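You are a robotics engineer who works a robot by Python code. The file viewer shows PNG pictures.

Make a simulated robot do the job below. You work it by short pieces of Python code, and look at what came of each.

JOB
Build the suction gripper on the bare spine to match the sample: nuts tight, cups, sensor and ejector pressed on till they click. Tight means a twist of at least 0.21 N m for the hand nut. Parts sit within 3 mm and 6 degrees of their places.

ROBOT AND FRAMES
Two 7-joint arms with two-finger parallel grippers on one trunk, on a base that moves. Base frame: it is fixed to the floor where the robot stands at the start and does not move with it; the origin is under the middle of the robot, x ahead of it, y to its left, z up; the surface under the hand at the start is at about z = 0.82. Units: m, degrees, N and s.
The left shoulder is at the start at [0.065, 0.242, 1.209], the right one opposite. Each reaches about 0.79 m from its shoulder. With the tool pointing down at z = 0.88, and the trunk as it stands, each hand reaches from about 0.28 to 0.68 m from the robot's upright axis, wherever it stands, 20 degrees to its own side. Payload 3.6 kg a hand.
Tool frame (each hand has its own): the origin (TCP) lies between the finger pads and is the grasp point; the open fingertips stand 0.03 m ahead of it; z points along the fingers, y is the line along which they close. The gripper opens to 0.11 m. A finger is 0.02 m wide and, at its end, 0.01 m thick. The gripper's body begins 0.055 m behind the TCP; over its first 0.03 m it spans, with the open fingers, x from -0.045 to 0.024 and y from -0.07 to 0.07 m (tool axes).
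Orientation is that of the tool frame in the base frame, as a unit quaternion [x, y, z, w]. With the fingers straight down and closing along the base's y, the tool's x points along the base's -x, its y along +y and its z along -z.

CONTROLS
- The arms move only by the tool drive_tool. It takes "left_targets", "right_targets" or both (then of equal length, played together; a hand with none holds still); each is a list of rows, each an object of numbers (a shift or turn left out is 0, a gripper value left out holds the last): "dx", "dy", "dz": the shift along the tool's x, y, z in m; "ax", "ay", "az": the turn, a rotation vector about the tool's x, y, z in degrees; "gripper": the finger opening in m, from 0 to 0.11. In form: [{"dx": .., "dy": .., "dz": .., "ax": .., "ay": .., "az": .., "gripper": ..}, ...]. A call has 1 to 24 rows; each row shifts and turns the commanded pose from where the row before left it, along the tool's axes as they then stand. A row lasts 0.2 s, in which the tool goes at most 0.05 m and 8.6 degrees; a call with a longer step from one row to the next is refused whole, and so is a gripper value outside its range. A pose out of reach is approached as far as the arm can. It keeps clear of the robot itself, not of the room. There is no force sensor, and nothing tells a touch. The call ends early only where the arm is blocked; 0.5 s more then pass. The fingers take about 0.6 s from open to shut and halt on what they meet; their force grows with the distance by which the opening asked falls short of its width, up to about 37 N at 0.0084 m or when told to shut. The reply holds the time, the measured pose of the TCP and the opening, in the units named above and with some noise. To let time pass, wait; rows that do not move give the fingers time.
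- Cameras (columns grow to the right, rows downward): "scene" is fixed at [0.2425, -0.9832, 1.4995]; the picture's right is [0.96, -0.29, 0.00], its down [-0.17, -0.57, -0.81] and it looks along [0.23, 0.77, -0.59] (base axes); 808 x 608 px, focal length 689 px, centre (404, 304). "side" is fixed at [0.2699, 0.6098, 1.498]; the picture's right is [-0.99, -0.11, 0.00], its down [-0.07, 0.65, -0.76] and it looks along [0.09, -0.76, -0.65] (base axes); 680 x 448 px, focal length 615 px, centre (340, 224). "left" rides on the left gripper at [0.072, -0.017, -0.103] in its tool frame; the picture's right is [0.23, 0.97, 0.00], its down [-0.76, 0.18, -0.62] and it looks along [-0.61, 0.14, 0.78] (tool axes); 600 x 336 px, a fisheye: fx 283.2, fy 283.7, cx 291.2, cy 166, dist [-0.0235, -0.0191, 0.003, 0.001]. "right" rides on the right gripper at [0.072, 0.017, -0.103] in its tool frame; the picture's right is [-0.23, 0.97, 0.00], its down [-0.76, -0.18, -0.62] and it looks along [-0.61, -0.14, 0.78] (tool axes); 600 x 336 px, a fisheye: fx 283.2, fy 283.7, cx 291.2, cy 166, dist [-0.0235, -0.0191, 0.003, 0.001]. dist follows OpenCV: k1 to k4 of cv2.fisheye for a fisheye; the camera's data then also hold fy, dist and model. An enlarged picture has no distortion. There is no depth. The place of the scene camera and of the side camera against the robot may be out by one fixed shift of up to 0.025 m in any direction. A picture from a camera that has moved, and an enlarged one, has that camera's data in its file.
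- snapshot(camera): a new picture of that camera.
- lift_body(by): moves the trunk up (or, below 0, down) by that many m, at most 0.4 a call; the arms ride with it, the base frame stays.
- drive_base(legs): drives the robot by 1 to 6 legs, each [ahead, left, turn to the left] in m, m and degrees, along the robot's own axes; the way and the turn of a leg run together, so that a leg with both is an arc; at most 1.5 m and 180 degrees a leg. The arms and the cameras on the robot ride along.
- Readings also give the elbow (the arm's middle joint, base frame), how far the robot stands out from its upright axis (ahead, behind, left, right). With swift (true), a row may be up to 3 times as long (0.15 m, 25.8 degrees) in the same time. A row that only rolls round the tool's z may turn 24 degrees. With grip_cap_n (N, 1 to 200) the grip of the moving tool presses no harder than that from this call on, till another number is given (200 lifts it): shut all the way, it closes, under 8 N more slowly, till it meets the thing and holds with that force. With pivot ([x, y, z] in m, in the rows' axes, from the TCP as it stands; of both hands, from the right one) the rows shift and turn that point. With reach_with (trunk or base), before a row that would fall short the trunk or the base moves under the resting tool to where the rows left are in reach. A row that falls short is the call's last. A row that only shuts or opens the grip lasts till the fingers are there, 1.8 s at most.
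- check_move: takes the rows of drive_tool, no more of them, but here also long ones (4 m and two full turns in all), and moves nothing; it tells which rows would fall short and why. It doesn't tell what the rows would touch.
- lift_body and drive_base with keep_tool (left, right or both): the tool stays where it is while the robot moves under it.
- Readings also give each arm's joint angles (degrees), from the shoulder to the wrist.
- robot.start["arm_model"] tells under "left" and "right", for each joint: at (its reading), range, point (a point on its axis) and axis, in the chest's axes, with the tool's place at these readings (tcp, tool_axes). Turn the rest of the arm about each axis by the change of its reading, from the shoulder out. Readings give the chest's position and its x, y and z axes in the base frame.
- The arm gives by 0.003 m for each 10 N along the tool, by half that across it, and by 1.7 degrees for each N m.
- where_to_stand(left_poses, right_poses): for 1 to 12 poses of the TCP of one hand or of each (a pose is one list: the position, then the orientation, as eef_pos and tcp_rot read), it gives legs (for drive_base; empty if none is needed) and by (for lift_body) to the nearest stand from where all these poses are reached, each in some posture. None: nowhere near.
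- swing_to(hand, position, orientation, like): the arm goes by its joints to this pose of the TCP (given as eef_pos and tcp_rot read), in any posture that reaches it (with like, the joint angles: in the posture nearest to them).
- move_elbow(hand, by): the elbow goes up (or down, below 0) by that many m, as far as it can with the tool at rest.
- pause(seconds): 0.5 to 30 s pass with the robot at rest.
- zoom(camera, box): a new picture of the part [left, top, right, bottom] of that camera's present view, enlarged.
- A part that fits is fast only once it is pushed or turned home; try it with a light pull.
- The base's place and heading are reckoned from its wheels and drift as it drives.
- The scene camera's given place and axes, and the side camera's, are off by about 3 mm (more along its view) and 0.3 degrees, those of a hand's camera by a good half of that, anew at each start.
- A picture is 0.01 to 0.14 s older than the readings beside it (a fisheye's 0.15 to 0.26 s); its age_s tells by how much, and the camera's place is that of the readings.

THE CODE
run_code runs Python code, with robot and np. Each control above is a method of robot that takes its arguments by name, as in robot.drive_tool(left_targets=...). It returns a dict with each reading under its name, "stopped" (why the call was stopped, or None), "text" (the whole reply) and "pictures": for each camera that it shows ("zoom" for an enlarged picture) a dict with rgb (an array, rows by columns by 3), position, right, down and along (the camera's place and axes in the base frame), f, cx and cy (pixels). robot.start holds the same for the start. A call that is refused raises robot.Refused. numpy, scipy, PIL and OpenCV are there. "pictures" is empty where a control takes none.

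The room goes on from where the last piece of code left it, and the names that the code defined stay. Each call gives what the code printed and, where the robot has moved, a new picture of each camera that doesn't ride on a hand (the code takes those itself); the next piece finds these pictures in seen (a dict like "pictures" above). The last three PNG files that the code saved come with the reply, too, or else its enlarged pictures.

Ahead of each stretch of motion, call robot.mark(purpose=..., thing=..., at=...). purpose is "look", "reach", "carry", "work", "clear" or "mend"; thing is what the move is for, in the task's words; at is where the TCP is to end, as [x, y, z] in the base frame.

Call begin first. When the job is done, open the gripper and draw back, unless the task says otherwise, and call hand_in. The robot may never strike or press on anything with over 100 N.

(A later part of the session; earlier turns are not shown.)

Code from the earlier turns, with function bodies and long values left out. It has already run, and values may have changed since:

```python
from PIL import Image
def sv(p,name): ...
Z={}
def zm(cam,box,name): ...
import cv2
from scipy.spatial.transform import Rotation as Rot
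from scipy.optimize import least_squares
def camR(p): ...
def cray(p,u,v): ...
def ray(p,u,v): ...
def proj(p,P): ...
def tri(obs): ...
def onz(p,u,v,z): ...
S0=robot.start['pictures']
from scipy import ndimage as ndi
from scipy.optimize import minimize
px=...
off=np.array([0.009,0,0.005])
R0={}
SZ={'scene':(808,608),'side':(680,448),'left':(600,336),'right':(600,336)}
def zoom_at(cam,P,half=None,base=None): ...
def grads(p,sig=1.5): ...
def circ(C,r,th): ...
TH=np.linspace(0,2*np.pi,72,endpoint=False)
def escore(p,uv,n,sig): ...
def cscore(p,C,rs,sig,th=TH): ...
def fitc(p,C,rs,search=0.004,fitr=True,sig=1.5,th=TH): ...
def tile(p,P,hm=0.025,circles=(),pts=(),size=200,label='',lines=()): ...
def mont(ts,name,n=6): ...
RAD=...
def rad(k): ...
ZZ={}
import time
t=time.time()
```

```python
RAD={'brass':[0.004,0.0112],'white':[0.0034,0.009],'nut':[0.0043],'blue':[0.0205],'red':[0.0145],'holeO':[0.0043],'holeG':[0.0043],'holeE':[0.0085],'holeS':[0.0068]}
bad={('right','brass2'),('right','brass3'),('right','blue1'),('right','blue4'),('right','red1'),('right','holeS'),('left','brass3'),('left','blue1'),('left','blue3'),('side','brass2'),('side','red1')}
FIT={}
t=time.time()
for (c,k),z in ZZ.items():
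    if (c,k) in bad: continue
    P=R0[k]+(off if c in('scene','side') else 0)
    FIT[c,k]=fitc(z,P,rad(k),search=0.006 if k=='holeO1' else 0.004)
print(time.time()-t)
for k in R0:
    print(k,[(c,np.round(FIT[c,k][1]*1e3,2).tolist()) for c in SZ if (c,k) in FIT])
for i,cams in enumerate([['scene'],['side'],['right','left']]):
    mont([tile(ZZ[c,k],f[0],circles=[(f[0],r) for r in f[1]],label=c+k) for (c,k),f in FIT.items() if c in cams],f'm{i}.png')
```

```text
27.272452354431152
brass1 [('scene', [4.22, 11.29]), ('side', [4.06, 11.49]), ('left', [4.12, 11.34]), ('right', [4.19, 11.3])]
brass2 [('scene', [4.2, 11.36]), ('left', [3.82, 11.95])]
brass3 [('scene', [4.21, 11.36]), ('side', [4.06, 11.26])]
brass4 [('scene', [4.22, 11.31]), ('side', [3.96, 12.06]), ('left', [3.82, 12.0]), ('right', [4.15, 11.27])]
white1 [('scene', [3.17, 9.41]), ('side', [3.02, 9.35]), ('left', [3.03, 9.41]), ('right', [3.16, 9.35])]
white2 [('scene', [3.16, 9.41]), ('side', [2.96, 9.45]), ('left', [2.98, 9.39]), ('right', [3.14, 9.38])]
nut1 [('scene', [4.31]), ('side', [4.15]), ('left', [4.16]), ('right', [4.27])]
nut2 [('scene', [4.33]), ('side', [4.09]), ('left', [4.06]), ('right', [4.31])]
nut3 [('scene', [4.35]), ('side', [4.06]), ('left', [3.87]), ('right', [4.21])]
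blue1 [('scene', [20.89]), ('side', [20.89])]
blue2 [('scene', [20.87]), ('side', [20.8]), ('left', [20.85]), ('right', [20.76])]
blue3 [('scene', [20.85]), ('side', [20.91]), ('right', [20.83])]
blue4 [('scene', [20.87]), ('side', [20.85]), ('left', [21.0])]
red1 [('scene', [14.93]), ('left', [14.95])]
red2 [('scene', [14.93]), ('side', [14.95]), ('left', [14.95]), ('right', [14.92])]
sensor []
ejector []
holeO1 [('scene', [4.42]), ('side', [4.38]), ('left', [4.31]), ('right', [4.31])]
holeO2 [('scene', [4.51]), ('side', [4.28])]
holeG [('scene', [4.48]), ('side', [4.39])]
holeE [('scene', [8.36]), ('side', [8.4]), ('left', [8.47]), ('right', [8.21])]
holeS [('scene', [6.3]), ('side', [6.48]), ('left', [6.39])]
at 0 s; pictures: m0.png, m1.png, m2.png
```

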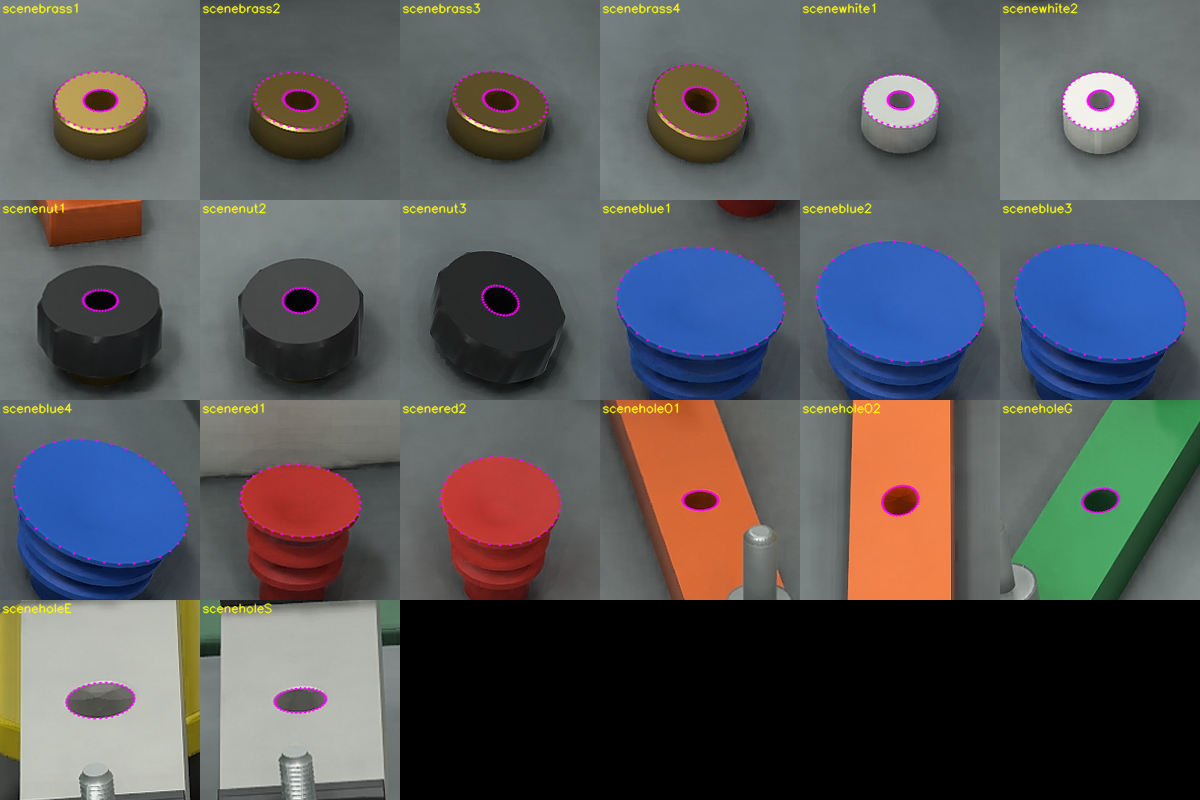

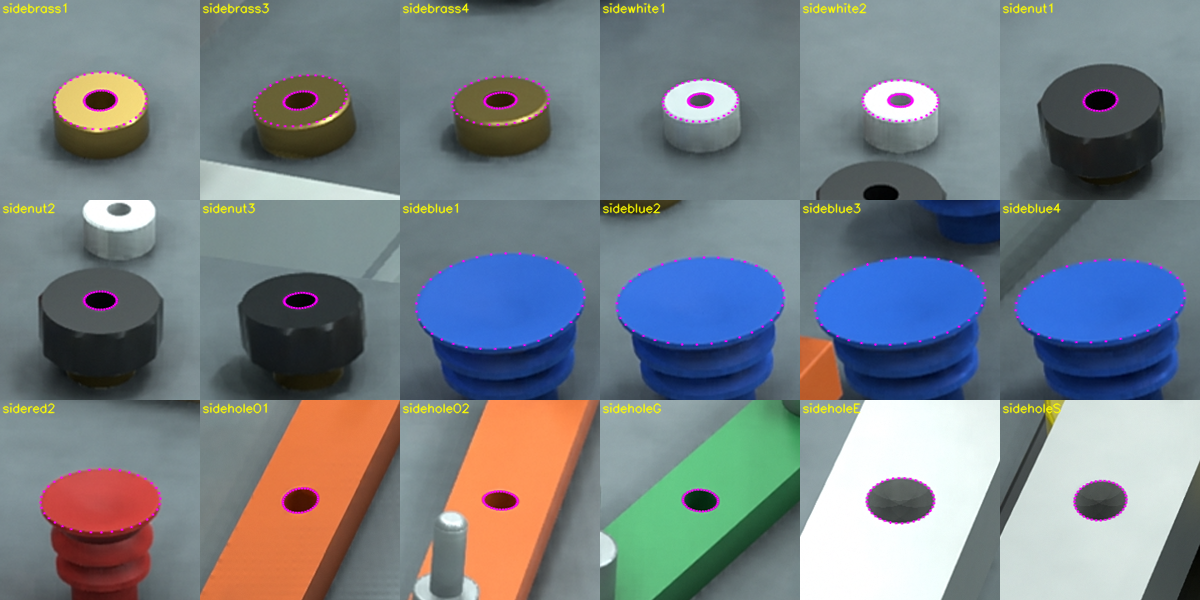

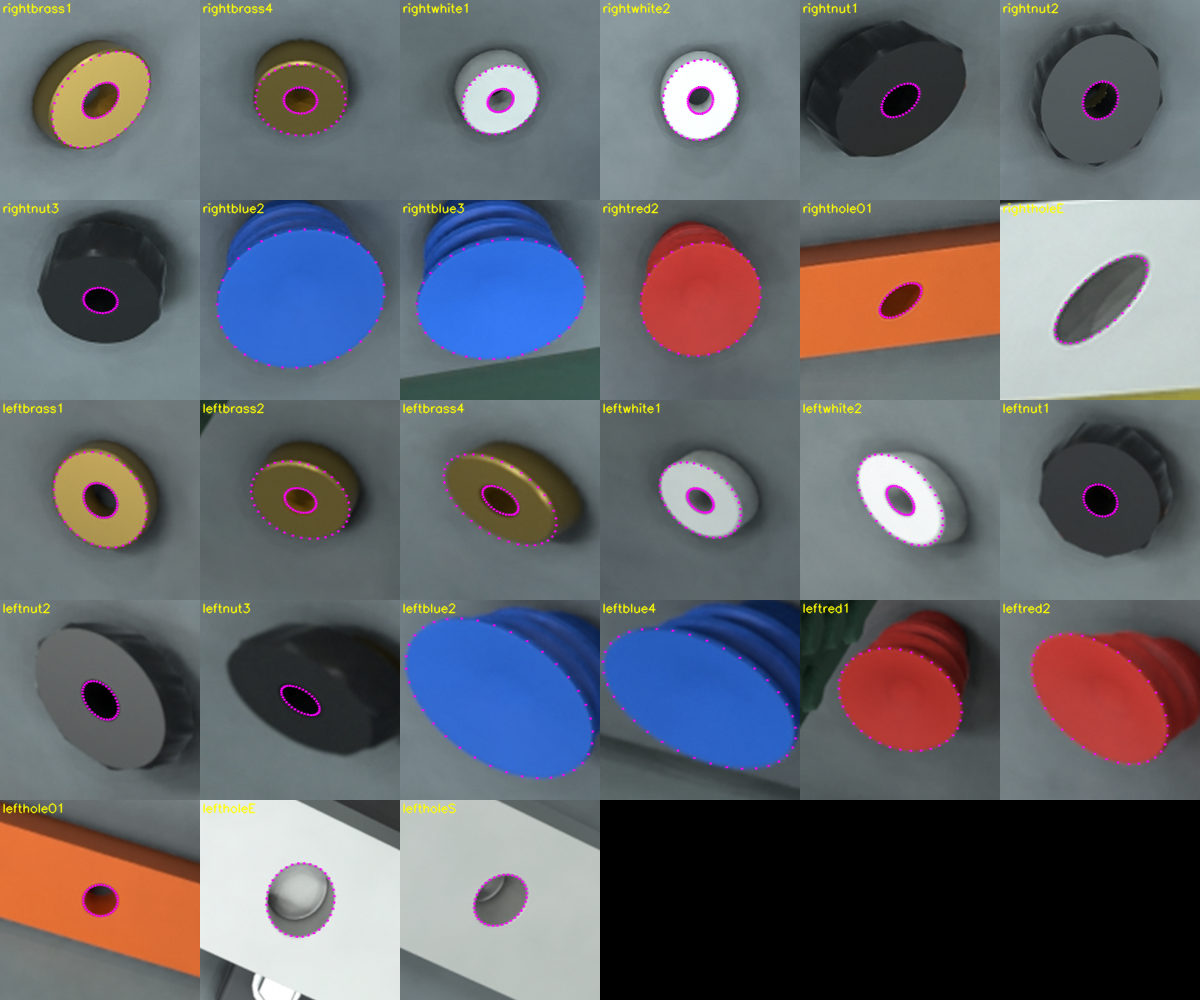

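```python
OBS=[]
for (c,k),f in FIT.items():
    z=ZZ[c,k]; uv=proj(z,f[0]); OBS.append((c,k,cray(z,*uv)))
names=[k for k in R0 if rad(k)]
cls=lambda k:('bar' if k in('holeO1','holeO2','holeG') else 'spine' if k in('holeE','holeS') else k.rstrip('0123456789'))
classes=sorted({cls(k) for k in names}); cams=['scene','side','left','right']
def unpack(x):
    C={c:(x[6*i:6*i+3],x[6*i+3:6*i+6]) for i,c in enumerate(cams)}; o=24
    sh=x[o:o+3];o+=3
    zc={c:x[o+i] for i,c in enumerate(classes)};o+=len(classes)
    P={k:np.r_[x[o+2*i:o+2*i+2],zc[cls(k)]] for i,k in enumerate(names)}
    return C,sh,P
def res(x,show=False):
    C,sh,P=unpack(x); r=[]
    for c,k,d in OBS:
        p=ZZ[c,k]; R=Rot.from_rotvec(C[c][1]).as_matrix()@camR(p); pos=p['position']+C[c][0]+(sh if c in('scene','side') else 0)
        v=R@(P[k]-pos); n=np.linalg.norm(v); e=(v/n-d)*n
        if show: print(c,k,round(np.linalg.norm(e)*1e3,2),end='; ')
        r+=list(e/0.0001)
    for c in cams:
        s=1 if c in('scene','side') else 0.55
        r+=list(C[c][0]/(0.0025*s))+list(C[c][1]/np.radians(0.25*s))
    r+=list(sh/0.015)
    return np.array(r)
x0=np.r_[np.zeros(24),-off,[np.mean([R0[k][2] for k in names if cls(k)==c]) for c in classes],np.concatenate([R0[k][:2] for k in names])]
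sol=least_squares(res,x0,x_scale=0.001,loss='soft_l1'); res(sol.x,True); print()
C_,sh_,PW=unpack(sol.x)
for c in cams: print(c,C_[c][0]*1e3,np.degrees(C_[c][1]))
print(sh_)
for k in PW: print(k,PW[k])
print(ZZ['left','nut1']['position'],ZZ['left','brass1']['position'],ZZ['left','nut1']['along'],ZZ['left','brass1']['along'])
```

```text
scene brass1 0.03; scene brass2 0.09; scene brass3 0.03; scene brass4 0.05; scene white1 0.05; scene white2 0.03; scene nut1 0.06; scene nut2 0.03; scene nut3 0.05; scene blue1 0.01; scene blue2 0.02; scene blue3 0.03; scene blue4 0.04; scene red1 0.03; scene red2 0.05; scene holeO1 0.03; scene holeO2 0.02; scene holeG 0.04; scene holeE 0.05; scene holeS 0.02; side brass1 0.08; side brass3 0.05; side brass4 0.16; side white1 0.04; side white2 0.06; side nut1 0.06; side nut2 0.05; side nut3 0.07; side blue1 0.02; side blue2 0.02; side blue3 0.03; side blue4 0.05; side red2 0.04; side holeO1 0.01; side holeO2 0.03; side holeG 0.04; side holeE 0.08; side holeS 0.01; right brass1 0.11; right brass4 0.12; right white1 0.03; right white2 0.03; right nut1 0.09; right nut2 0.07; right nut3 0.05; right blue2 0.01; right blue3 0.1; right red2 0.07; right holeO1 0.03; right holeE 0.13; left brass1 0.05; left brass2 0.13; left brass4 0.17; left white1 0.03; left white2 0.03; left nut1 0.04; left nut2 0.05; left nut3 0.1; left blue2 0.03; left blue4 0.03; left red1 0.04; left red2 0.03; left holeO1 0.06; left holeE 0.01; left holeS 0.02; 
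scene [-1.1103 -0.1226  0.7937] [ 0.0011 -0.0629  0.0042]
side [ 0.8511  0.1641 -1.0145] [-0.1093  0.1353  0.0611]
left [-0.1462 -0.358   0.2542] [ 0.0881 -0.2048  0.0833]
right [ 0.2111  0.3442 -0.1964] [ 0.1333  0.0521 -0.0858]
[-0.0087  0.0015 -0.0074]
brass1 [ 0.4353 -0.2145  0.8314]
brass2 [ 0.667  -0.2343  0.8314]
brass3 [ 0.7192 -0.3091  0.8314]
brass4 [ 0.5932 -0.5233  0.8314]
white1 [ 0.5071 -0.3496  0.8312]
white2 [ 0.3835 -0.417   0.8312]
nut1 [ 0.4929 -0.1657  0.8424]
nut2 [ 0.3813 -0.3576  0.8424]
nut3 [ 0.607  -0.6023  0.8424]
blue1 [ 0.5501 -0.2829  0.8529]
blue2 [ 0.5512 -0.4198  0.8529]
blue3 [ 0.6787 -0.408   0.8529]
blue4 [ 0.6895 -0.499   0.8529]
red1 [ 0.5933 -0.2126  0.8528]
red2 [ 0.4555 -0.4175  0.8528]
holeO1 [ 0.5155 -0.0307  0.8332]
holeO2 [ 0.2476 -0.4593  0.8332]
holeG [ 0.2565 -0.2221  0.8332]
holeE [ 0.3518 -0.029   0.9009]
holeS [0.3749 0.1086 0.9009]
[ 0.27   -0.0823  1.3162] [ 0.27   -0.0823  1.3162] [ 0.6077  0.1409 -0.7816] [ 0.6077  0.1409 -0.7816]
at 0 s; pictures: none, as the robot has not moved
```

```python
def fixcam(p,c):
    q=dict(rgb=p['rgb'],f=p['f'],cx=p['cx'],cy=p['cy'])
    for a in('fy','dist','model'):
        if a in p: q[a]=p[a]
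    R=Rot.from_rotvec(C_[c][1]).as_matrix()@camR(p)
    q['right'],q['down'],q['along']=R; q['position']=np.array(p['position'])+C_[c][0]+(sh_ if c in('scene','side') else 0)
    return q
F0={c:fixcam(S0[c],c) for c in cams}
def fz(c,P,half=None):
    return fixcam(zoom_at(c,P,half,base=F0[c]),c)
W={k:fixcam(Z[k],{'s':'scene','l':'left','r':'right'}[k[0]]) for k in Z if k!='a'}
# table corners / edges
for n,uv in dict(fl=(240,208),fr=(192,600),br=(748,568)).items(): print(n,onz(F0['scene'],*uv,0.821))
for n,uv in dict(fr=(463,103),br=(211,75),f=(388,440)).items(): print(n,onz(F0['side'],*uv,0.821))
a=fixcam(robot.zoom(camera='scene',box=[455,150,600,250])['pictures']['zoom'],'scene'); W['sa']=a; sv(a,'a.png')
a=fixcam(robot.zoom(camera='scene',box=[425,85,560,185])['pictures']['zoom'],'scene'); W['sb']=a; sv(a,'b.png')
a=fixcam(robot.zoom(camera='side',box=[0,65,195,205])['pictures']['zoom'],'side'); W['sc']=a; sv(a,'c.png')
```

```text
fl [0.2776 0.3065 0.821 ]
fr [ 0.1378 -0.5396  0.821 ]
br [ 0.7159 -0.6771  0.821 ]
fr [ 0.1341 -0.6037  0.821 ]
br [ 0.7159 -0.6693  0.821 ]
f [0.251  0.2175 0.821 ]
at 0 s; pictures: a.png, b.png, c.png
```

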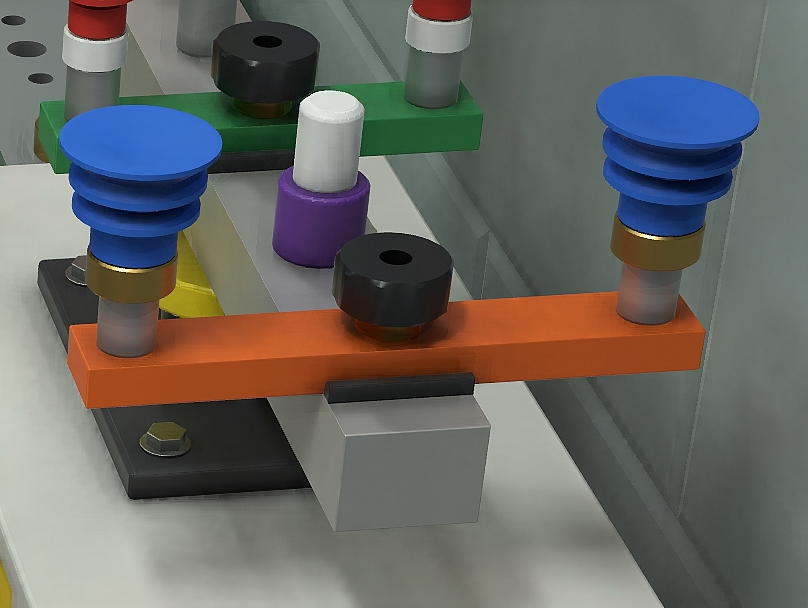

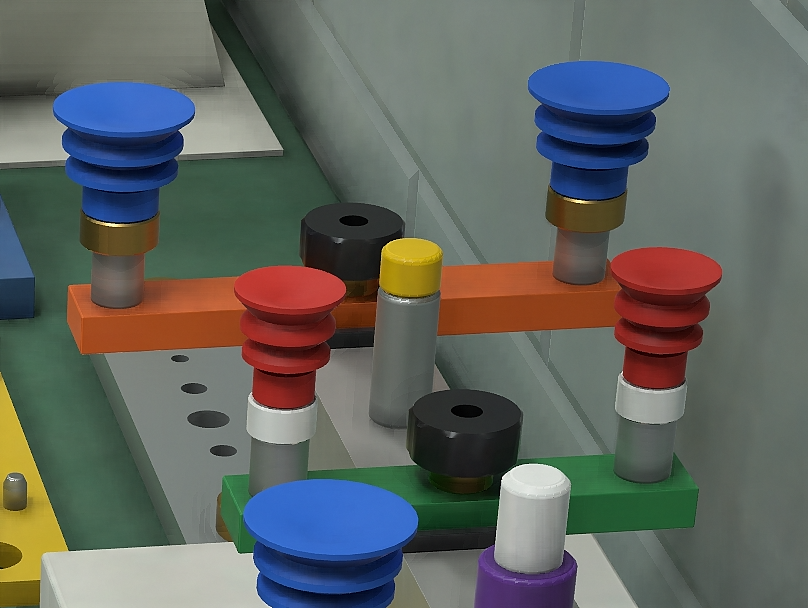

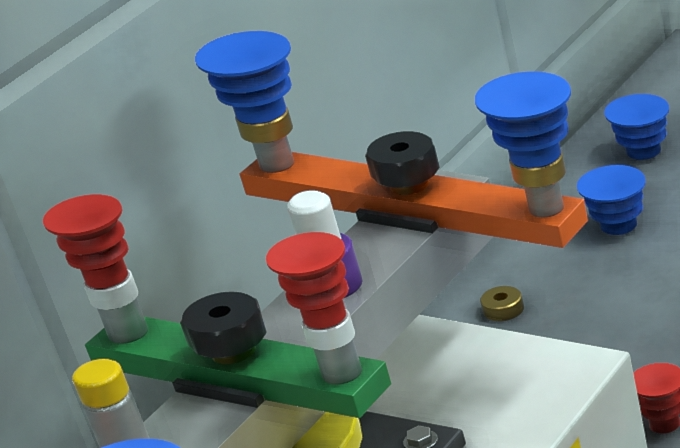

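```python
def tmpl_pts(p,C,tm,ax=None):
    # returns uv and normals for template items; ax = optional axis (unit) of the part
    C=np.array(C,float); az=np.array([0,0,1.]) if ax is None else np.array(ax)/np.linalg.norm(ax)
    v=np.array(p['position'])-C; h=v-az*(v@az); h/=np.linalg.norm(h); s=np.cross(az,h)
    out=[]
    for it in tm:
        if it[0]=='c':   # circle dz r (a0,a1) measured from the direction toward the camera
            a0,a1=it[3] if len(it)>3 else (-180,180); th=np.radians(np.linspace(a0,a1,40,endpoint=False)+(a1-a0)/80)
            f=lambda t:C+az*it[1]+it[2]*(np.outer(np.cos(t),h)+np.outer(np.sin(t),s))
            out.append((f(th),f(th+0.01)))
        else:            # cylinder z0 z1 r
            zs=np.linspace(it[1],it[2],16); d=np.linalg.norm(v-az*(v@az)); ca=min(it[3]/d,0.99)
            for sg in (it[4] if len(it)>4 else (-1,1)):
                Q=C+np.outer(zs,az)+it[3]*(ca*h+sg*np.sqrt(1-ca*ca)*s); out.append((Q,Q+az*1e-4))
    A=np.vstack([o[0] for o in out]);B=np.vstack([o[1] for o in out])
    uv=proj(p,A);t=proj(p,B)-uv;t/=np.linalg.norm(t,axis=1)[:,None]
    return uv,np.c_[t[:,1],-t[:,0]],A
def tscore(ps,C,tm,sig,ax=None):
    s=0
    for p in ps:
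        uv,n,_=tmpl_pts(p,C,tm,ax); s+=escore(p,uv,n,sig)
    return s
def nm(f,x0,step):
    x0=np.array(x0,float)
    return minimize(f,x0,method='Nelder-Mead',options=dict(initial_simplex=np.vstack([x0,x0+step*np.eye(len(x0))]),xatol=0.005,fatol=1e-4))
def fit3(ps,C,tm,search=0.002,fixz=False,ax=None,sig=1.5):
    C=np.array(C,float); best=None; g=np.linspace(-search,search,7)
    for dx in g:
        for dy in g:
            for dz in ([0] if fixz else g[::2]):
                s=tscore(ps,C+[dx,dy,dz],tm,sig*3,ax)
                if best is None or s>best[0]: best=(s,np.array([dx,dy,dz])*1e3)
    n=2 if fixz else 3; x=best[1][:n]; E=lambda x:np.r_[x,0][:3]/1e3
    for sg,st in((sig*2,0.5),(sig,0.15)):
        x=nm(lambda x:-tscore(ps,C+E(x),tm,sg,ax),x,st).x
    return C+E(x)
def ttile(p,C,tm,hm=0.02,size=300,label='',ax=None,ctr=None,pts=()):
    P=np.array(C if ctr is None else ctr,float)
    u,v=proj(p,P); d=np.dot(P-p['position'],camR(p)[2]); h=hm*p['f']/d; k=size/(2*h)
    M=np.array([[k,0,size/2-k*u],[0,k,size/2-k*v]])
    im=cv2.warpAffine(np.ascontiguousarray(p['rgb']),M,(size,size),flags=cv2.INTER_CUBIC)
    items=[(C,tm)] if tm else []
    for C2,t2 in items+list(pts):
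        uv,_,_=tmpl_pts(p,C2,t2,ax if C2 is C else None)
        for q in np.round((uv[::2]@M[:,:2].T+M[:,2])*16).astype(int): cv2.circle(im,tuple(map(int,q)),12,(255,0,255),-1,cv2.LINE_AA,4)
    cv2.putText(im,label,(2,12),cv2.FONT_HERSHEY_SIMPLEX,0.4,(255,255,0),1,cv2.LINE_AA)
    return im
SM={}
for n,a,b,tm in [('nutA',('sa',395,257),(400,146),[('c',0,0.0043)]),('nutB',('sa',267,41),(221,312),[('c',0,0.0043)]),
  ('blueAf',('sa',140,141),(523,95),[('c',0,0.0209)]),('blueAb',('sa',678,107),(243,52),[('c',0,0.0209)]),
  ('redf',('sb',290,289),(305,253),[('c',0,0.0149)]),('redb',('sb',666,269),(83,213),[('c',0,0.0149)]),
  ('ej',('sa',331,103),(310,204),[('c',0,0.007),('y',-0.015,-0.003,0.0085)]),('sens',('sb',412,251),(97,373),[('c',0,0.0065)])]:
    X,e=tri([(W[a[0]],a[1],a[2]),(W['sc'],*b)]); X2=fit3([W[a[0]],W['sc']],X,tm,0.001) if n not in('ej','sens') else X; SM[n]=X2; print(n,X,e,X2)
print('barA top corner',tri([(W['sa'],86,366),(W['sc'],586,201)]))
for n,uv in dict(nutC=(353,221)).items(): print(n,onz(W['sb'],*uv,SM['nutA'][2]))
for n,uv in dict(blueCf=(124,108),blueCb=(598,86)).items(): print(n,onz(W['sb'],*uv,SM['blueAf'][2]))
u=(PW['holeS']-PW['holeE']); print(np.linalg.norm(u)); u/=np.linalg.norm(u); print(u,np.degrees(np.arctan2(u[1],u[0])))
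mid=(PW['holeS']+PW['holeE'])/2
ts=[];ST={}
for n,s in dict(A=-0.14,B=0,C=0.14).items():
    P=mid+u*s+[0,0,0.0235]; ps=[fz(c,P) for c in ['scene','side','left']]
    tm=[('y',-0.018,-0.003,0.0039),('c',0,0.003)]
    ST[n]=fit3(ps,P,tm,0.002); print(n,ST[n],(ST[n]-mid)@u)
    ts+=[ttile(p,ST[n],tm,label=n,ctr=ST[n]-[0,0,0.01]) for p in ps]; W['stud'+n]=ps
mont(ts,'a.png',3)
```

```text
nutA [ 0.6742 -0.1543  1.0239] [np.float64(0.0), np.float64(0.0)] [ 0.6745 -0.154   1.0238]
nutB [ 0.6972 -0.0165  1.0236] [np.float64(0.4), np.float64(0.4)] [ 0.6976 -0.0164  1.0237]
blueAf [ 0.6036 -0.142   1.0615] [np.float64(0.1), np.float64(0.1)] [ 0.6038 -0.1419  1.0621]
blueAb [ 0.7451 -0.1657  1.0622] [np.float64(0.4), np.float64(0.4)] [ 0.7453 -0.1657  1.062 ]
redf [ 0.6466 -0.0078  1.0615] [np.float64(0.0), np.float64(0.0)] [ 0.6465 -0.0076  1.0621]
redb [ 0.7485 -0.0254  1.0619] [np.float64(0.0), np.float64(0.0)] [ 0.7487 -0.0249  1.062 ]
ej [ 0.6855 -0.0844  1.0351] [np.float64(0.8), np.float64(0.8)] [ 0.6855 -0.0844  1.0351]
sens [0.7089 0.0524 1.0416] [np.float64(0.2), np.float64(0.2)] [0.7089 0.0524 1.0416]
barA top corner (array([ 0.5882, -0.1511,  1.0027]), [np.float64(0.8), np.float64(0.8)])
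nutC [0.7204 0.1207 1.0238]
blueCf [0.6497 0.132  1.0621]
blueCb [0.7909 0.1084 1.0621]
0.1395028090556818
[0.166  0.9861 0.    ] 80.44420831059085
A [ 0.3405 -0.0978  0.9233] -0.1394228324229831
B [0.3634 0.0398 0.925 ] 7.272656285118243e-05
C [0.3865 0.1774 0.9251] 0.13961013774181177
at 0 s; pictures: a.png
```

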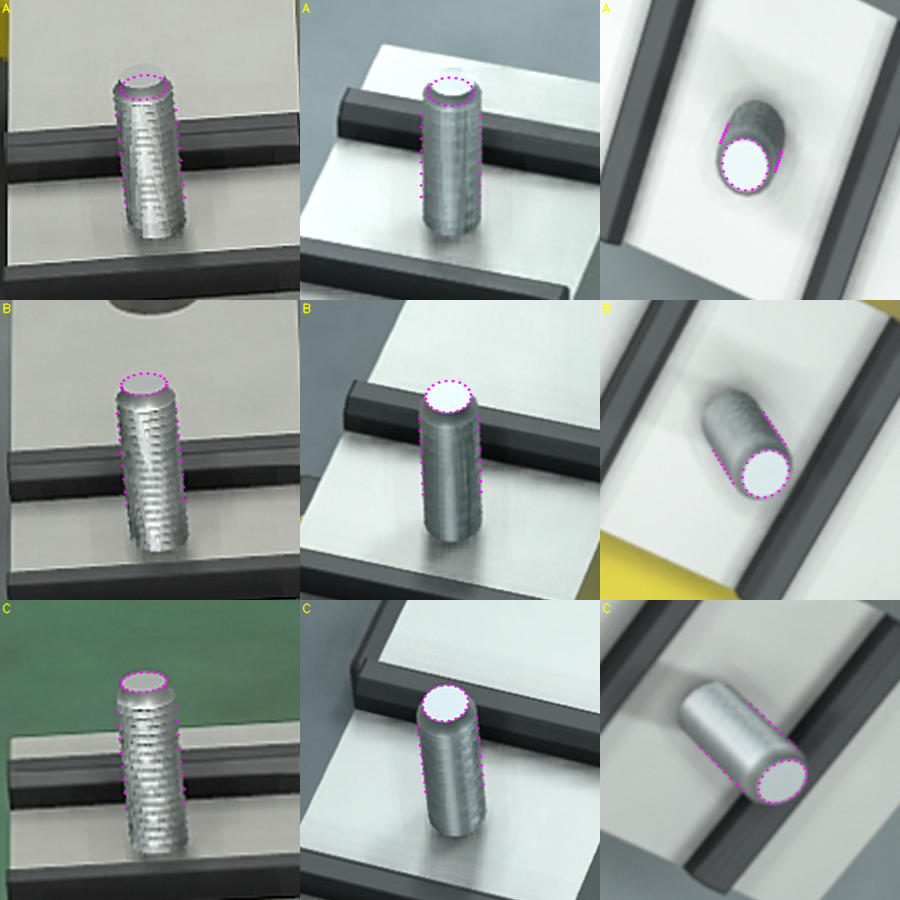

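```python
U=u.copy(); V=np.array([U[1],-U[0],0])  # V points away from the robot
MID=mid.copy()
ST={n:MID+U*s+[0,0,0.0241] for n,s in dict(A=-0.1396,B=0,C=0.1396).items()}
ZB=0.8332
guess={'O1a':(('s',409,279),(238,221)),'O1b':(('s',392,239),(203,285)),'O2a':(('s',280,539),(417,97)),'O2b':(('s',282,437),(402,133)),'Ga':(('s',245,377),(417,171)),'Gb':(('s',276,330),(382,201))}
PIN={};ts=[]
for n,(a,b) in guess.items():
    X,e=tri([(F0['scene'],a[1],a[2]),(F0['side'],*b)])
    ps=[fz(c,X-[0,0,0.015]) for c in['scene','side']]; W['pin'+n]=ps
    rp=0.0038 if n[0]=='O' else 0.0028
    tm=[('y',0.002,0.016,0.008),('y',0.021,0.034,rp)]
    C=fit3(ps,np.r_[X[:2],ZB],tm,0.004,fixz=True); PIN[n]=C; print(n,X,e,C)
    ts+=[ttile(p,C,tm+[('c',0.018,0.008),('c',0.038,0.002)],label=n,ctr=C+[0,0,0.018],hm=0.025) for p in ps]
mont(ts,'a.png',4)
for b in['O1','O2','G']:
    d=PIN[b+'b']-PIN[b+'a']; print(b,np.linalg.norm(d),np.degrees(np.arctan2(d[1],d[0])),(PIN[b+'b']+PIN[b+'a'])/2-PW['hole'+b])
```

```text
O1a [ 0.5083 -0.1043  0.8672] [np.float64(1.3), np.float64(1.3)] [ 0.5088 -0.1018  0.8332]
O1b [0.5224 0.0338 0.8622] [np.float64(1.7), np.float64(1.7)] [0.524  0.0371 0.8332]
O2a [ 0.2362 -0.5288  0.87  ] [np.float64(0.0), np.float64(0.0)] [ 0.2358 -0.5266  0.8332]
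O2b [ 0.2608 -0.3872  0.87  ] [np.float64(0.5), np.float64(0.5)] [ 0.2594 -0.3914  0.8332]
Ga [ 0.2303 -0.2665  0.8705] [np.float64(0.6), np.float64(0.6)] [ 0.2297 -0.2618  0.8332]
Gb [ 0.2849 -0.1769  0.8699] [np.float64(0.6), np.float64(0.6)] [ 0.2835 -0.1773  0.8332]
O1 0.13978563729546187 83.76597994388655 [ 0.0009 -0.0017 -0.    ]
O2 0.1373131799443183 80.09799675589548 [ 0.      0.0003 -0.    ]
G 0.10014632413321929 57.515289884137445 [ 0.0001  0.0025 -0.    ]
at 0 s; pictures: a.png
```

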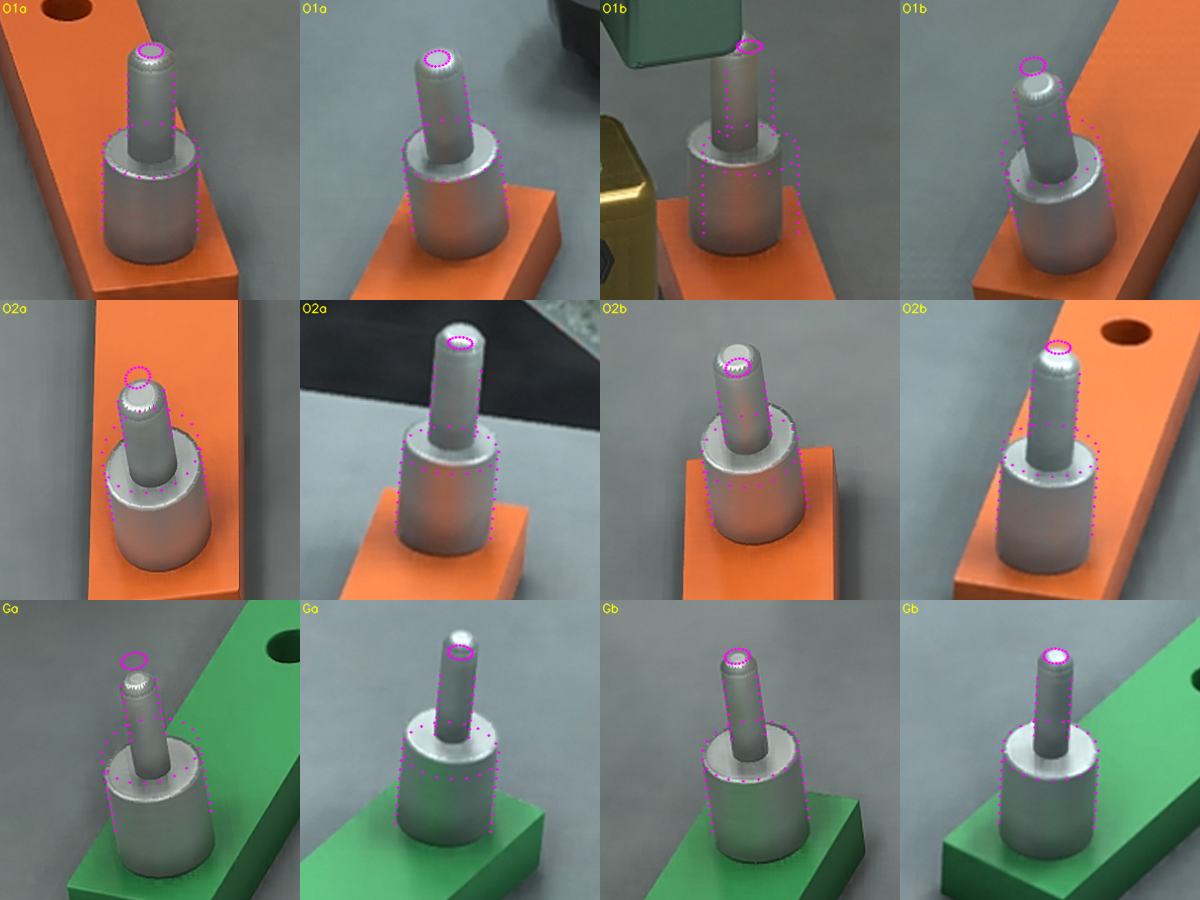

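```python
def pin_tm(kind,base=True):
    rp=0.0039 if kind=='O' else 0.0029
    t=[('y',0.002,0.016,0.0079),('y',0.024,0.034,rp),('c',0.018,0.0077,(-130,130)),('c',0.038,rp-0.0015)]
    if base: t+=[('c',0,0.0079,(-80,80))]
    return t
ts=[]
for b,L,h in [('O1',0.07175,84.5),('O2',0.07175,80.1),('G',0.0518,58)]:
    for e,s in (('a',-1),('b',1)):
        n=b+e; ps=W['pin'+n]; C=PW['hole'+b]+s*L*np.array([np.cos(np.radians(h)),np.sin(np.radians(h)),0])
        tm=pin_tm(b[0]); C=fit3(ps,C,tm,0.0015); PIN[n]=C; print(n,C)
        ts+=[ttile(p,C,tm,label=n,ctr=C+[0,0,0.018],hm=0.025) for p in ps]
mont(ts,'a.png',4)
HEAD={}
for b in['O1','O2','G']:
    d=PIN[b+'b']-PIN[b+'a']; HEAD[b]=np.degrees(np.arctan2(d[1],d[0])); print(b,np.linalg.norm(d),HEAD[b],(PIN[b+'b']+PIN[b+'a'])/2-PW['hole'+b])
ts=[]
for n,tm in dict(sensor=[('c',0,0.006),('y',-0.011,-0.003,0.0075),('y',-0.045,-0.016,0.008)],ejector=[('c',0,0.0065),('y',-0.02,-0.003,0.008),('y',-0.04,-0.026,0.0125)]).items():
    P=R0[n]+[0.003,0.002,-0.001]; ps=[fz(c,P-[0,0,0.025]) for c in['scene','side','right']]; W[n]=ps
    C=fit3(ps,P,tm,0.002); PW[n]=C; print(n,C)
    ts+=[ttile(p,C,tm,label=n,ctr=C-[0,0,0.025],hm=0.035,size=400) for p in ps]
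mont(ts,'b.png',3)
print(onz(W['s1'],130,516,0.841),onz(W['s1'],128,576,0.8212),onz(W['s1'],747,443,0.841),onz(W['s1'],736,503,0.8212))
```

```text
O1a [ 0.5087 -0.1019  0.833 ]
O1b [0.5222 0.0408 0.8329]
O2a [ 0.2357 -0.5299  0.8332]
O2b [ 0.2595 -0.3883  0.833 ]
Ga [ 0.2296 -0.2663  0.833 ]
Gb [ 0.2835 -0.1779  0.8328]
O1 0.14330235887350865 84.59051946399326 [-0.0001  0.0001 -0.0002]
O2 0.1435474091909549 80.47839146002721 [ 0.      0.0001 -0.0001]
G 0.10352131256877367 58.62518773363926 [-0.      0.     -0.0003]
sensor [ 0.444  -0.5485  0.8951]
ejector [ 0.5069 -0.5595  0.8881]
[ 0.4121 -0.5745  0.841 ] [ 0.4127 -0.5742  0.8212] [ 0.5297 -0.5938  0.841 ] [ 0.5304 -0.5936  0.8212]
at 0 s; pictures: a.png, b.png
```

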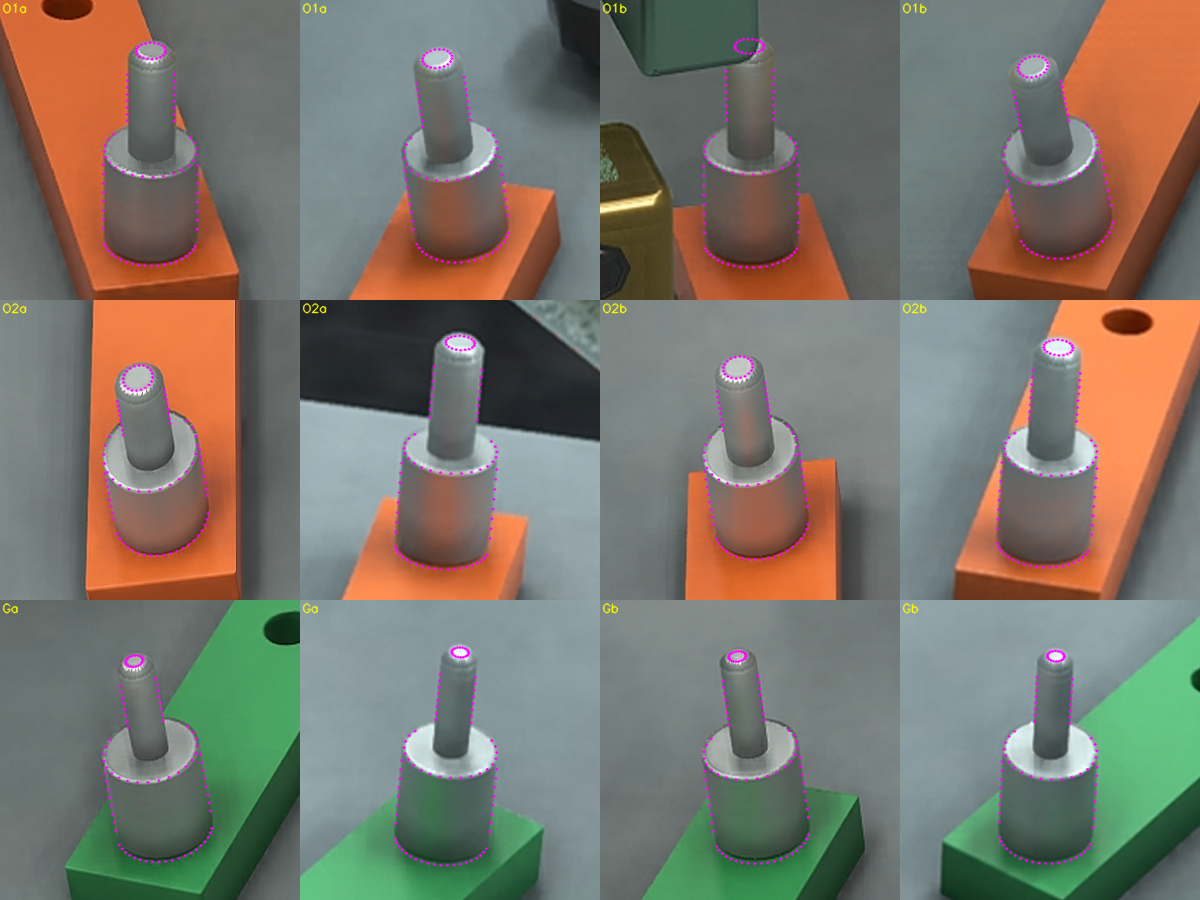

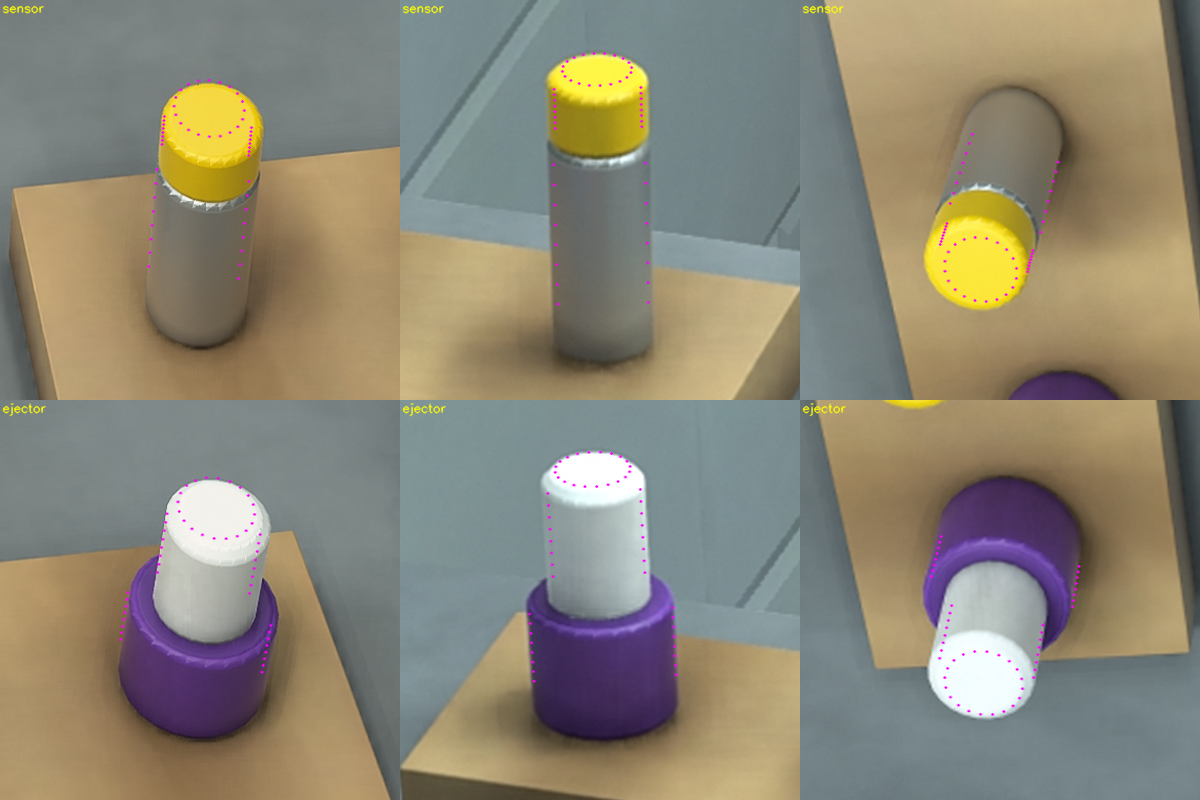

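```python
TM={}
TM['sensor']=[('c',-0.0015,0.0088,(100,260)),('y',-0.010,-0.003,0.0088),('y',-0.048,-0.016,0.009),('c',-0.012,0.0088,(-70,70))]
TM['ejector']=[('c',-0.0015,0.009,(100,260)),('y',-0.02,-0.003,0.009),('y',-0.042,-0.026,0.013),('c',-0.024,0.009,(-70,70))]
def fit_shape(ps,C,tm,free,ax=None):
    # free: list of (item index, field index); returns C and the template
    def mk(x):
        t=[list(i) for i in tm]
        for (i,j),v in zip(free,x[3:]): t[i][j]+=v/1e3
        return np.array(C)+x[:3]/1e3,[tuple(i) for i in t]
    x=np.zeros(3+len(free))
    for sg,st in((4,0.6),(2,0.3),(1.5,0.1)): x=nm(lambda x:-tscore(ps,*mk(x),sg,ax),x,st).x
    return mk(x)
ts=[]
for n,g in (('sensor',[0.0004,0,-0.002]),('ejector',[0,0,-0.002])):
    tm=TM[n]+[('c',-0.052 if n=='sensor' else -0.045,0.0085 if n=='sensor' else 0.0125,(-70,70))]
    C,t=fit_shape(W[n],PW[n]+g,tm,[(1,3),(2,3),(3,1),(4,1)]); print(n,C,t); PW[n]=C; TM[n]=t
    ts+=[ttile(p,C,t,label=n,ctr=C-[0,0,0.025],hm=0.035,size=400) for p in W[n]]
mont(ts,'b.png',3)
def Rdown(yaw):  # yaw 0: fingers close along base y, hand camera toward -x
    return Rot.from_euler('z',yaw,degrees=True)*Rot.from_quat([0,1,0,0])
def pose(P,yaw): return list(map(float,P))+list(map(float,Rdown(yaw).as_quat()))
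far=[pose([*PW[k][:2],0.85],0) for k in['brass3','blue4','nut3','blue3','brass2']]
tg=[pose(ST['C']+V*0.072+[0,0,0.08],0),pose(ST['C']-V*0.072+[0,0,0.08],0),pose(ST['A']-V*0.072+[0,0,0.08],0)]
nr=[pose([*PW['holeO2'][:2],0.85],80),pose([*PW['holeG'][:2],0.85],58)]
for name,ps in dict(far=far,tg=tg,nr=nr,all=far+tg+nr,fartg=far+tg).items():
    print(name,robot.where_to_stand(right_poses=ps)['text'])
```

```text
sensor [ 0.4442 -0.5498  0.8936] [('c', -0.0015, 0.0088, (100, 260)), ('y', -0.01, -0.003, np.float64(0.008566865523677993)), ('y', -0.048, -0.016, np.float64(0.008927939847964967)), ('c', np.float64(-0.011092063340415), 0.0088, (-70, 70)), ('c', np.float64(-0.05336677603426914), 0.0085, (-70, 70))]
ejector [ 0.5072 -0.5604  0.8868] [('c', -0.0015, 0.009, (100, 260)), ('y', -0.02, -0.003, np.float64(0.008931960380237351)), ('y', -0.042, -0.026, np.float64(0.012822120053960407)), ('c', np.float64(-0.022731988316818597), 0.009, (-70, 70)), ('c', np.float64(-0.04515963657848979), 0.0125, (-70, 70))]
far legs: [[0.075, -0.15, 0.0], [0.0, 0.0, 30.0]]
by: 0.0
tg legs: [[0.0, 0.225, 0.0]]
by: 0.1
nr legs: []
by: 0.0
all legs: [[0.0, -0.225, 0.0], [0.0, 0.0, 60.0]]
by: 0.1
fartg legs: [[-0.075, -0.225, 0.0], [0.0, 0.0, 60.0]]
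by: -0.2
at 0 s; pictures: scene, side, b.png
```

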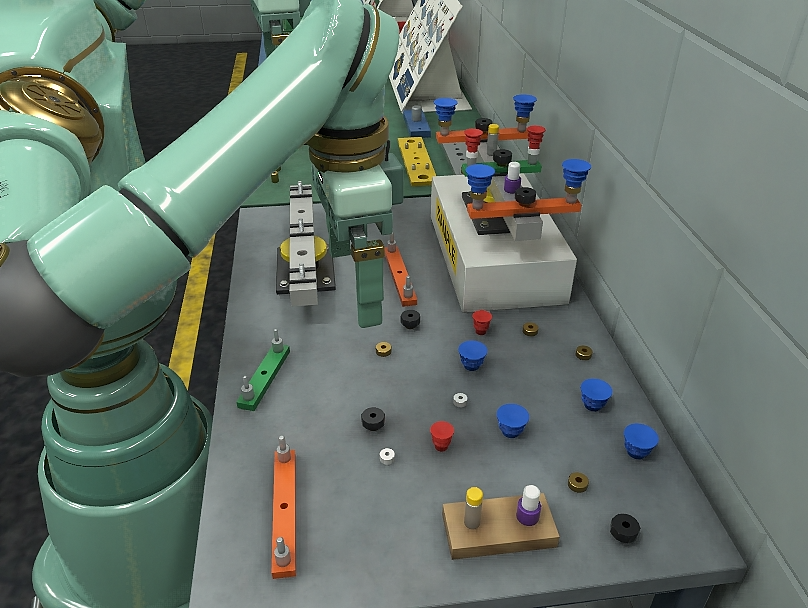

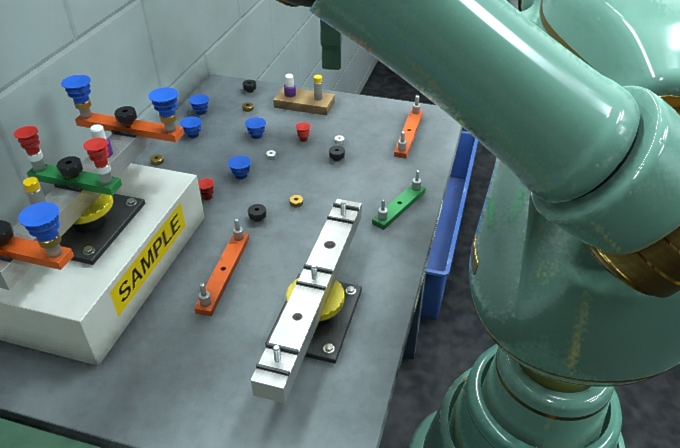

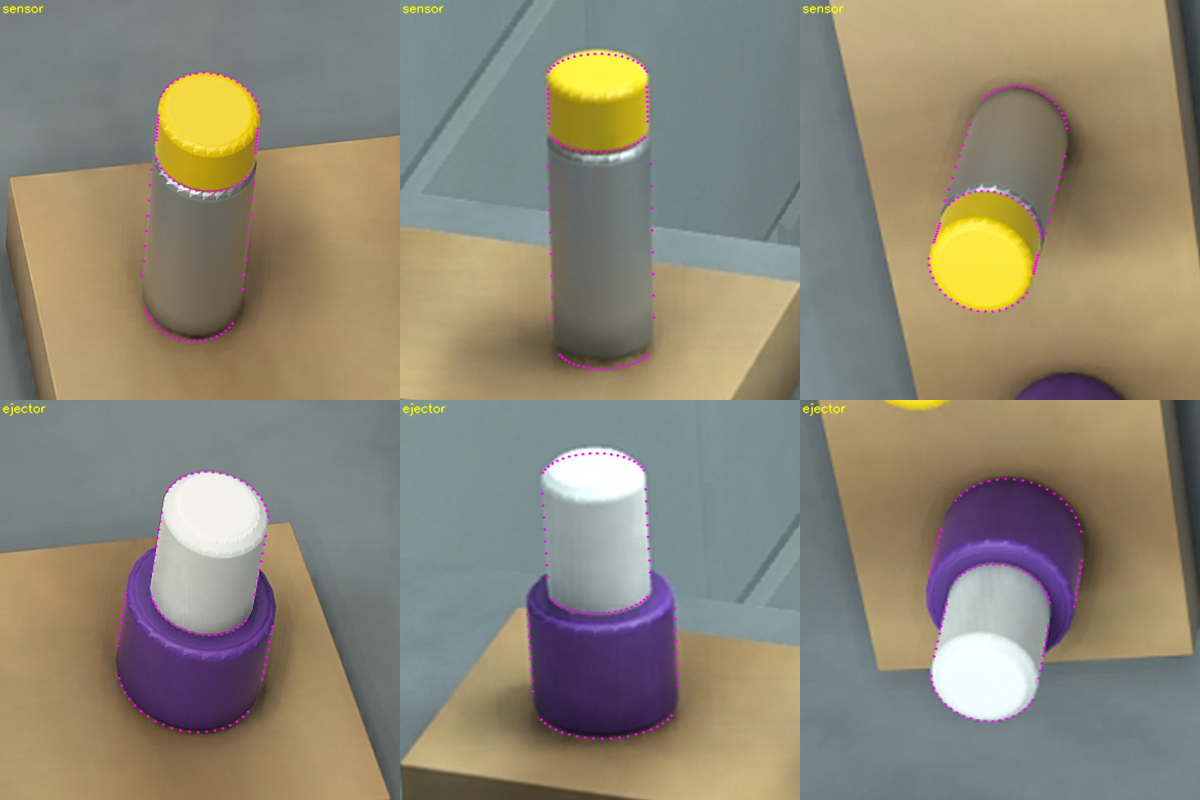

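```python
AM=robot.start['arm_model']
def fk_chest(hand,q):
    m=AM[hand]; R=np.eye(3);t=np.zeros(3); pts=[];axs=[]
    for a0,p,ax,qq in zip(m['at'],m['point'],m['axis'],q):
        p=np.array(p);ax=np.array(ax)/np.linalg.norm(ax)
        pts.append(R@p+t);axs.append(R@ax)
        Rj=Rot.from_rotvec(ax*np.radians(qq-a0)).as_matrix(); t=t+R@(p-Rj@p); R=R@Rj
    return R@np.array(m['tcp'])+t, R@np.array(m['tool_axes']).T, np.array(pts), np.array(axs)
st=robot.start
CH=(np.array(st['chest position']),np.array(st['chest axes']).T)
for h in('left','right'):
    p,R,pts,_=fk_chest(h,st[h+'_joint angles']); print(h,CH[1]@p+CH[0],(CH[1]@R).T.ravel(),CH[1]@pts[3]+CH[0])
    print(np.linalg.norm(pts[3]-pts[1]),np.linalg.norm(pts[5]-pts[3]),np.linalg.norm(p-pts[5]))
def row_to(P0,R0_,P1,R1):
    d=R0_.inv().apply(np.array(P1)-P0); a=(R0_.inv()*R1).as_rotvec(degrees=True)
    return dict(dx=float(d[0]),dy=float(d[1]),dz=float(d[2]),ax=float(a[0]),ay=float(a[1]),az=float(a[2]))
Pr=np.array(st['right_eef_pos']);Rr=Rot.from_quat(st['right_tcp_rot'])
for x in(0.62,0.66,0.7,0.75,0.8,0.9):
    r=robot.check_move(right_targets=[row_to(Pr,Rr,[x,-0.25,0.85],Rdown(0))]); print(x,r['text'])
for x in(0.66,0.7,0.75,0.8,0.9):
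    print(x,robot.where_to_stand(right_poses=[pose([x,-0.25,0.85],0)])['text'].replace('\n',' '))
```

```text
left [ 0.3419 -0.063   1.2142] [-1.     -0.001   0.0008 -0.001   1.      0.0007 -0.0008  0.0007 -1.    ] [0.3214 0.2252 1.389 ]
0.313300399264429 0.28945338084443567 0.1899351994806468
right [ 0.3435 -0.4524  1.1486] [-1.     -0.0017  0.0007 -0.0017  1.     -0.0004 -0.0007 -0.0004 -1.    ] [ 0.1012 -0.5517  1.2155]
0.3133148097361501 0.28953350176121967 0.19003439162750108
0.62 every row is in reach
0.66 right hand would fall short: row 1 (row 1: the arm is stretched; short by 0.019 m and 0.0 degrees; the last pose is in reach with the trunk moved by -0.15 m; with reach_with the robot looks for a place from which the rows are in reach)
0.7 right hand would fall short: row 1 (row 1: the arm is stretched; short by 0.066 m and 0.0 degrees; the last pose is in reach with the trunk moved by -0.2 m; with reach_with the robot looks for a place from which the rows are in reach)
0.75 right hand would fall short: row 1 (row 1: the arm is stretched; short by 0.124 m and 0.0 degrees; the last pose is in reach with the trunk moved by -0.25 m; with reach_with the robot looks for a place from which the rows are in reach)
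0.8 right hand would fall short: row 1 (row 1: the arm is stretched; short by 0.18 m and 0.0 degrees; no clear posture reaches the last pose from here; it does with the base 0.1 m ahead and 0.0 to the left and the trunk moved by -0.3; with reach_with the robot looks for a place from which the rows are in reach)
0.9 right hand would fall short: row 1 (row 1: the arm is stretched; short by 0.286 m and 0.0 degrees; no clear posture reaches the last pose from here; it does with the base 0.2 m ahead and 0.0 to the left and the trunk moved by -0.3; with reach_with the robot looks for a place from which the rows are in reach)
0.66 legs: [[0.15, 0.0, 0.0]] by: 0.0
0.7 legs: [[0.075, 0.075, 0.0], [0.0, 0.0, 15.0]] by: -0.1
0.75 legs: [[0.075, -0.075, 0.0], [0.0, 0.0, 60.0]] by: 0.0
0.8 legs: [[0.075, -0.15, 0.0], [0.0, 0.0, 60.0]] by: 0.0
0.9 legs: None by: None
at 0 s; pictures: scene, side
```

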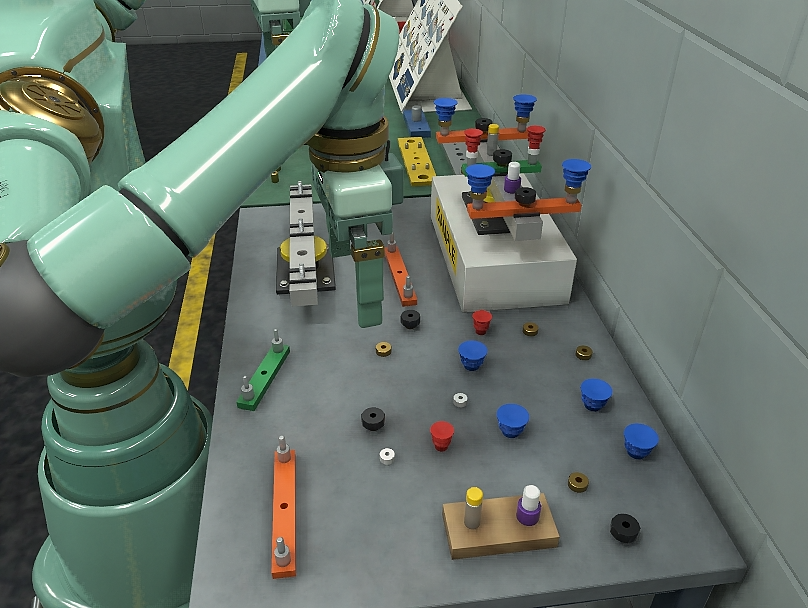

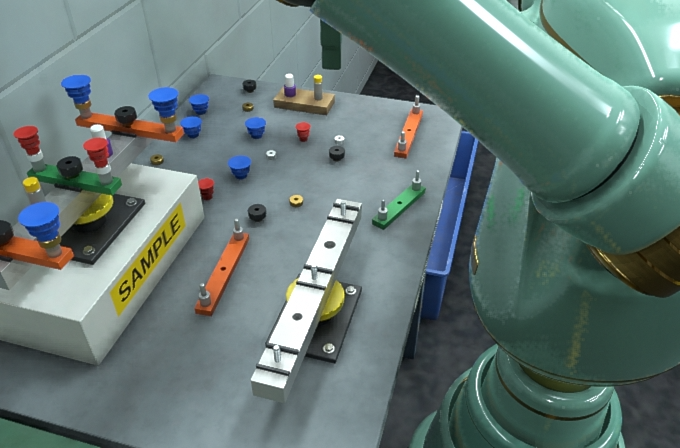

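```python
def toolpts(P,R,L): return np.array(P)+R.apply(np.array(L,float))
def finger_lines(P,R,gap,tip=0.03):
    out=[]
    for s in(-1,1):
        for y in(gap/2,gap/2+0.01):
            out.append(toolpts(P,R,[[-0.01,s*y,-0.01],[-0.01,s*y,tip],[0.01,s*y,tip],[0.01,s*y,-0.01]]))
    return out
ts=[]
for c,s in(('scene',-1),('scene',1),('side',-1),('side',1),('right',-1),('right',1)):
    Q=toolpts(Pr,Rr,[0,s*0.058,0.018]); p=fz(c,Q,half=50 if c!='side' else 45); W['fing',c,s]=p
    ts.append(tile(p,Q,hm=0.028,size=400,lines=finger_lines(Pr,Rr,0.11),label=c+str(s)))
mont(ts,'a.png',3)
ts=[]
for n in 'AC':
  for p in W['stud'+n]:
    c=ST[n]-[0,0,0.0241]
    L=[np.array([c+U*s*0.0125+V*0.018+[0,0,z],c+U*s*0.0125-V*0.018+[0,0,z]]) for s in(-1,1) for z in(0,0.004)]
    ts.append(tile(p,c,hm=0.03,size=400,lines=L))
mont(ts,'b.png',3)
ts=[]
for b,cs in(('O2',('scene','side')),('G',('scene','side')),('O1',('scene','left'))):
  for c in cs:
    h=np.radians(HEAD[b]);e=np.array([np.cos(h),np.sin(h),0]);n_=np.array([-e[1],e[0],0]);C=PW['hole'+b]
    L=[np.array([C+n_*s*0.012+e*0.015+[0,0,z],C+n_*s*0.012-e*0.015+[0,0,z]]) for s in(-1,1) for z in(0,-0.012)]
    ts.append(tile(fixcam(ZZ[c,'hole'+b],c),C,hm=0.025,size=400,lines=L))
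mont(ts,'c.png',3)
```

```text
at 0 s; pictures: a.png, b.png, c.png
```

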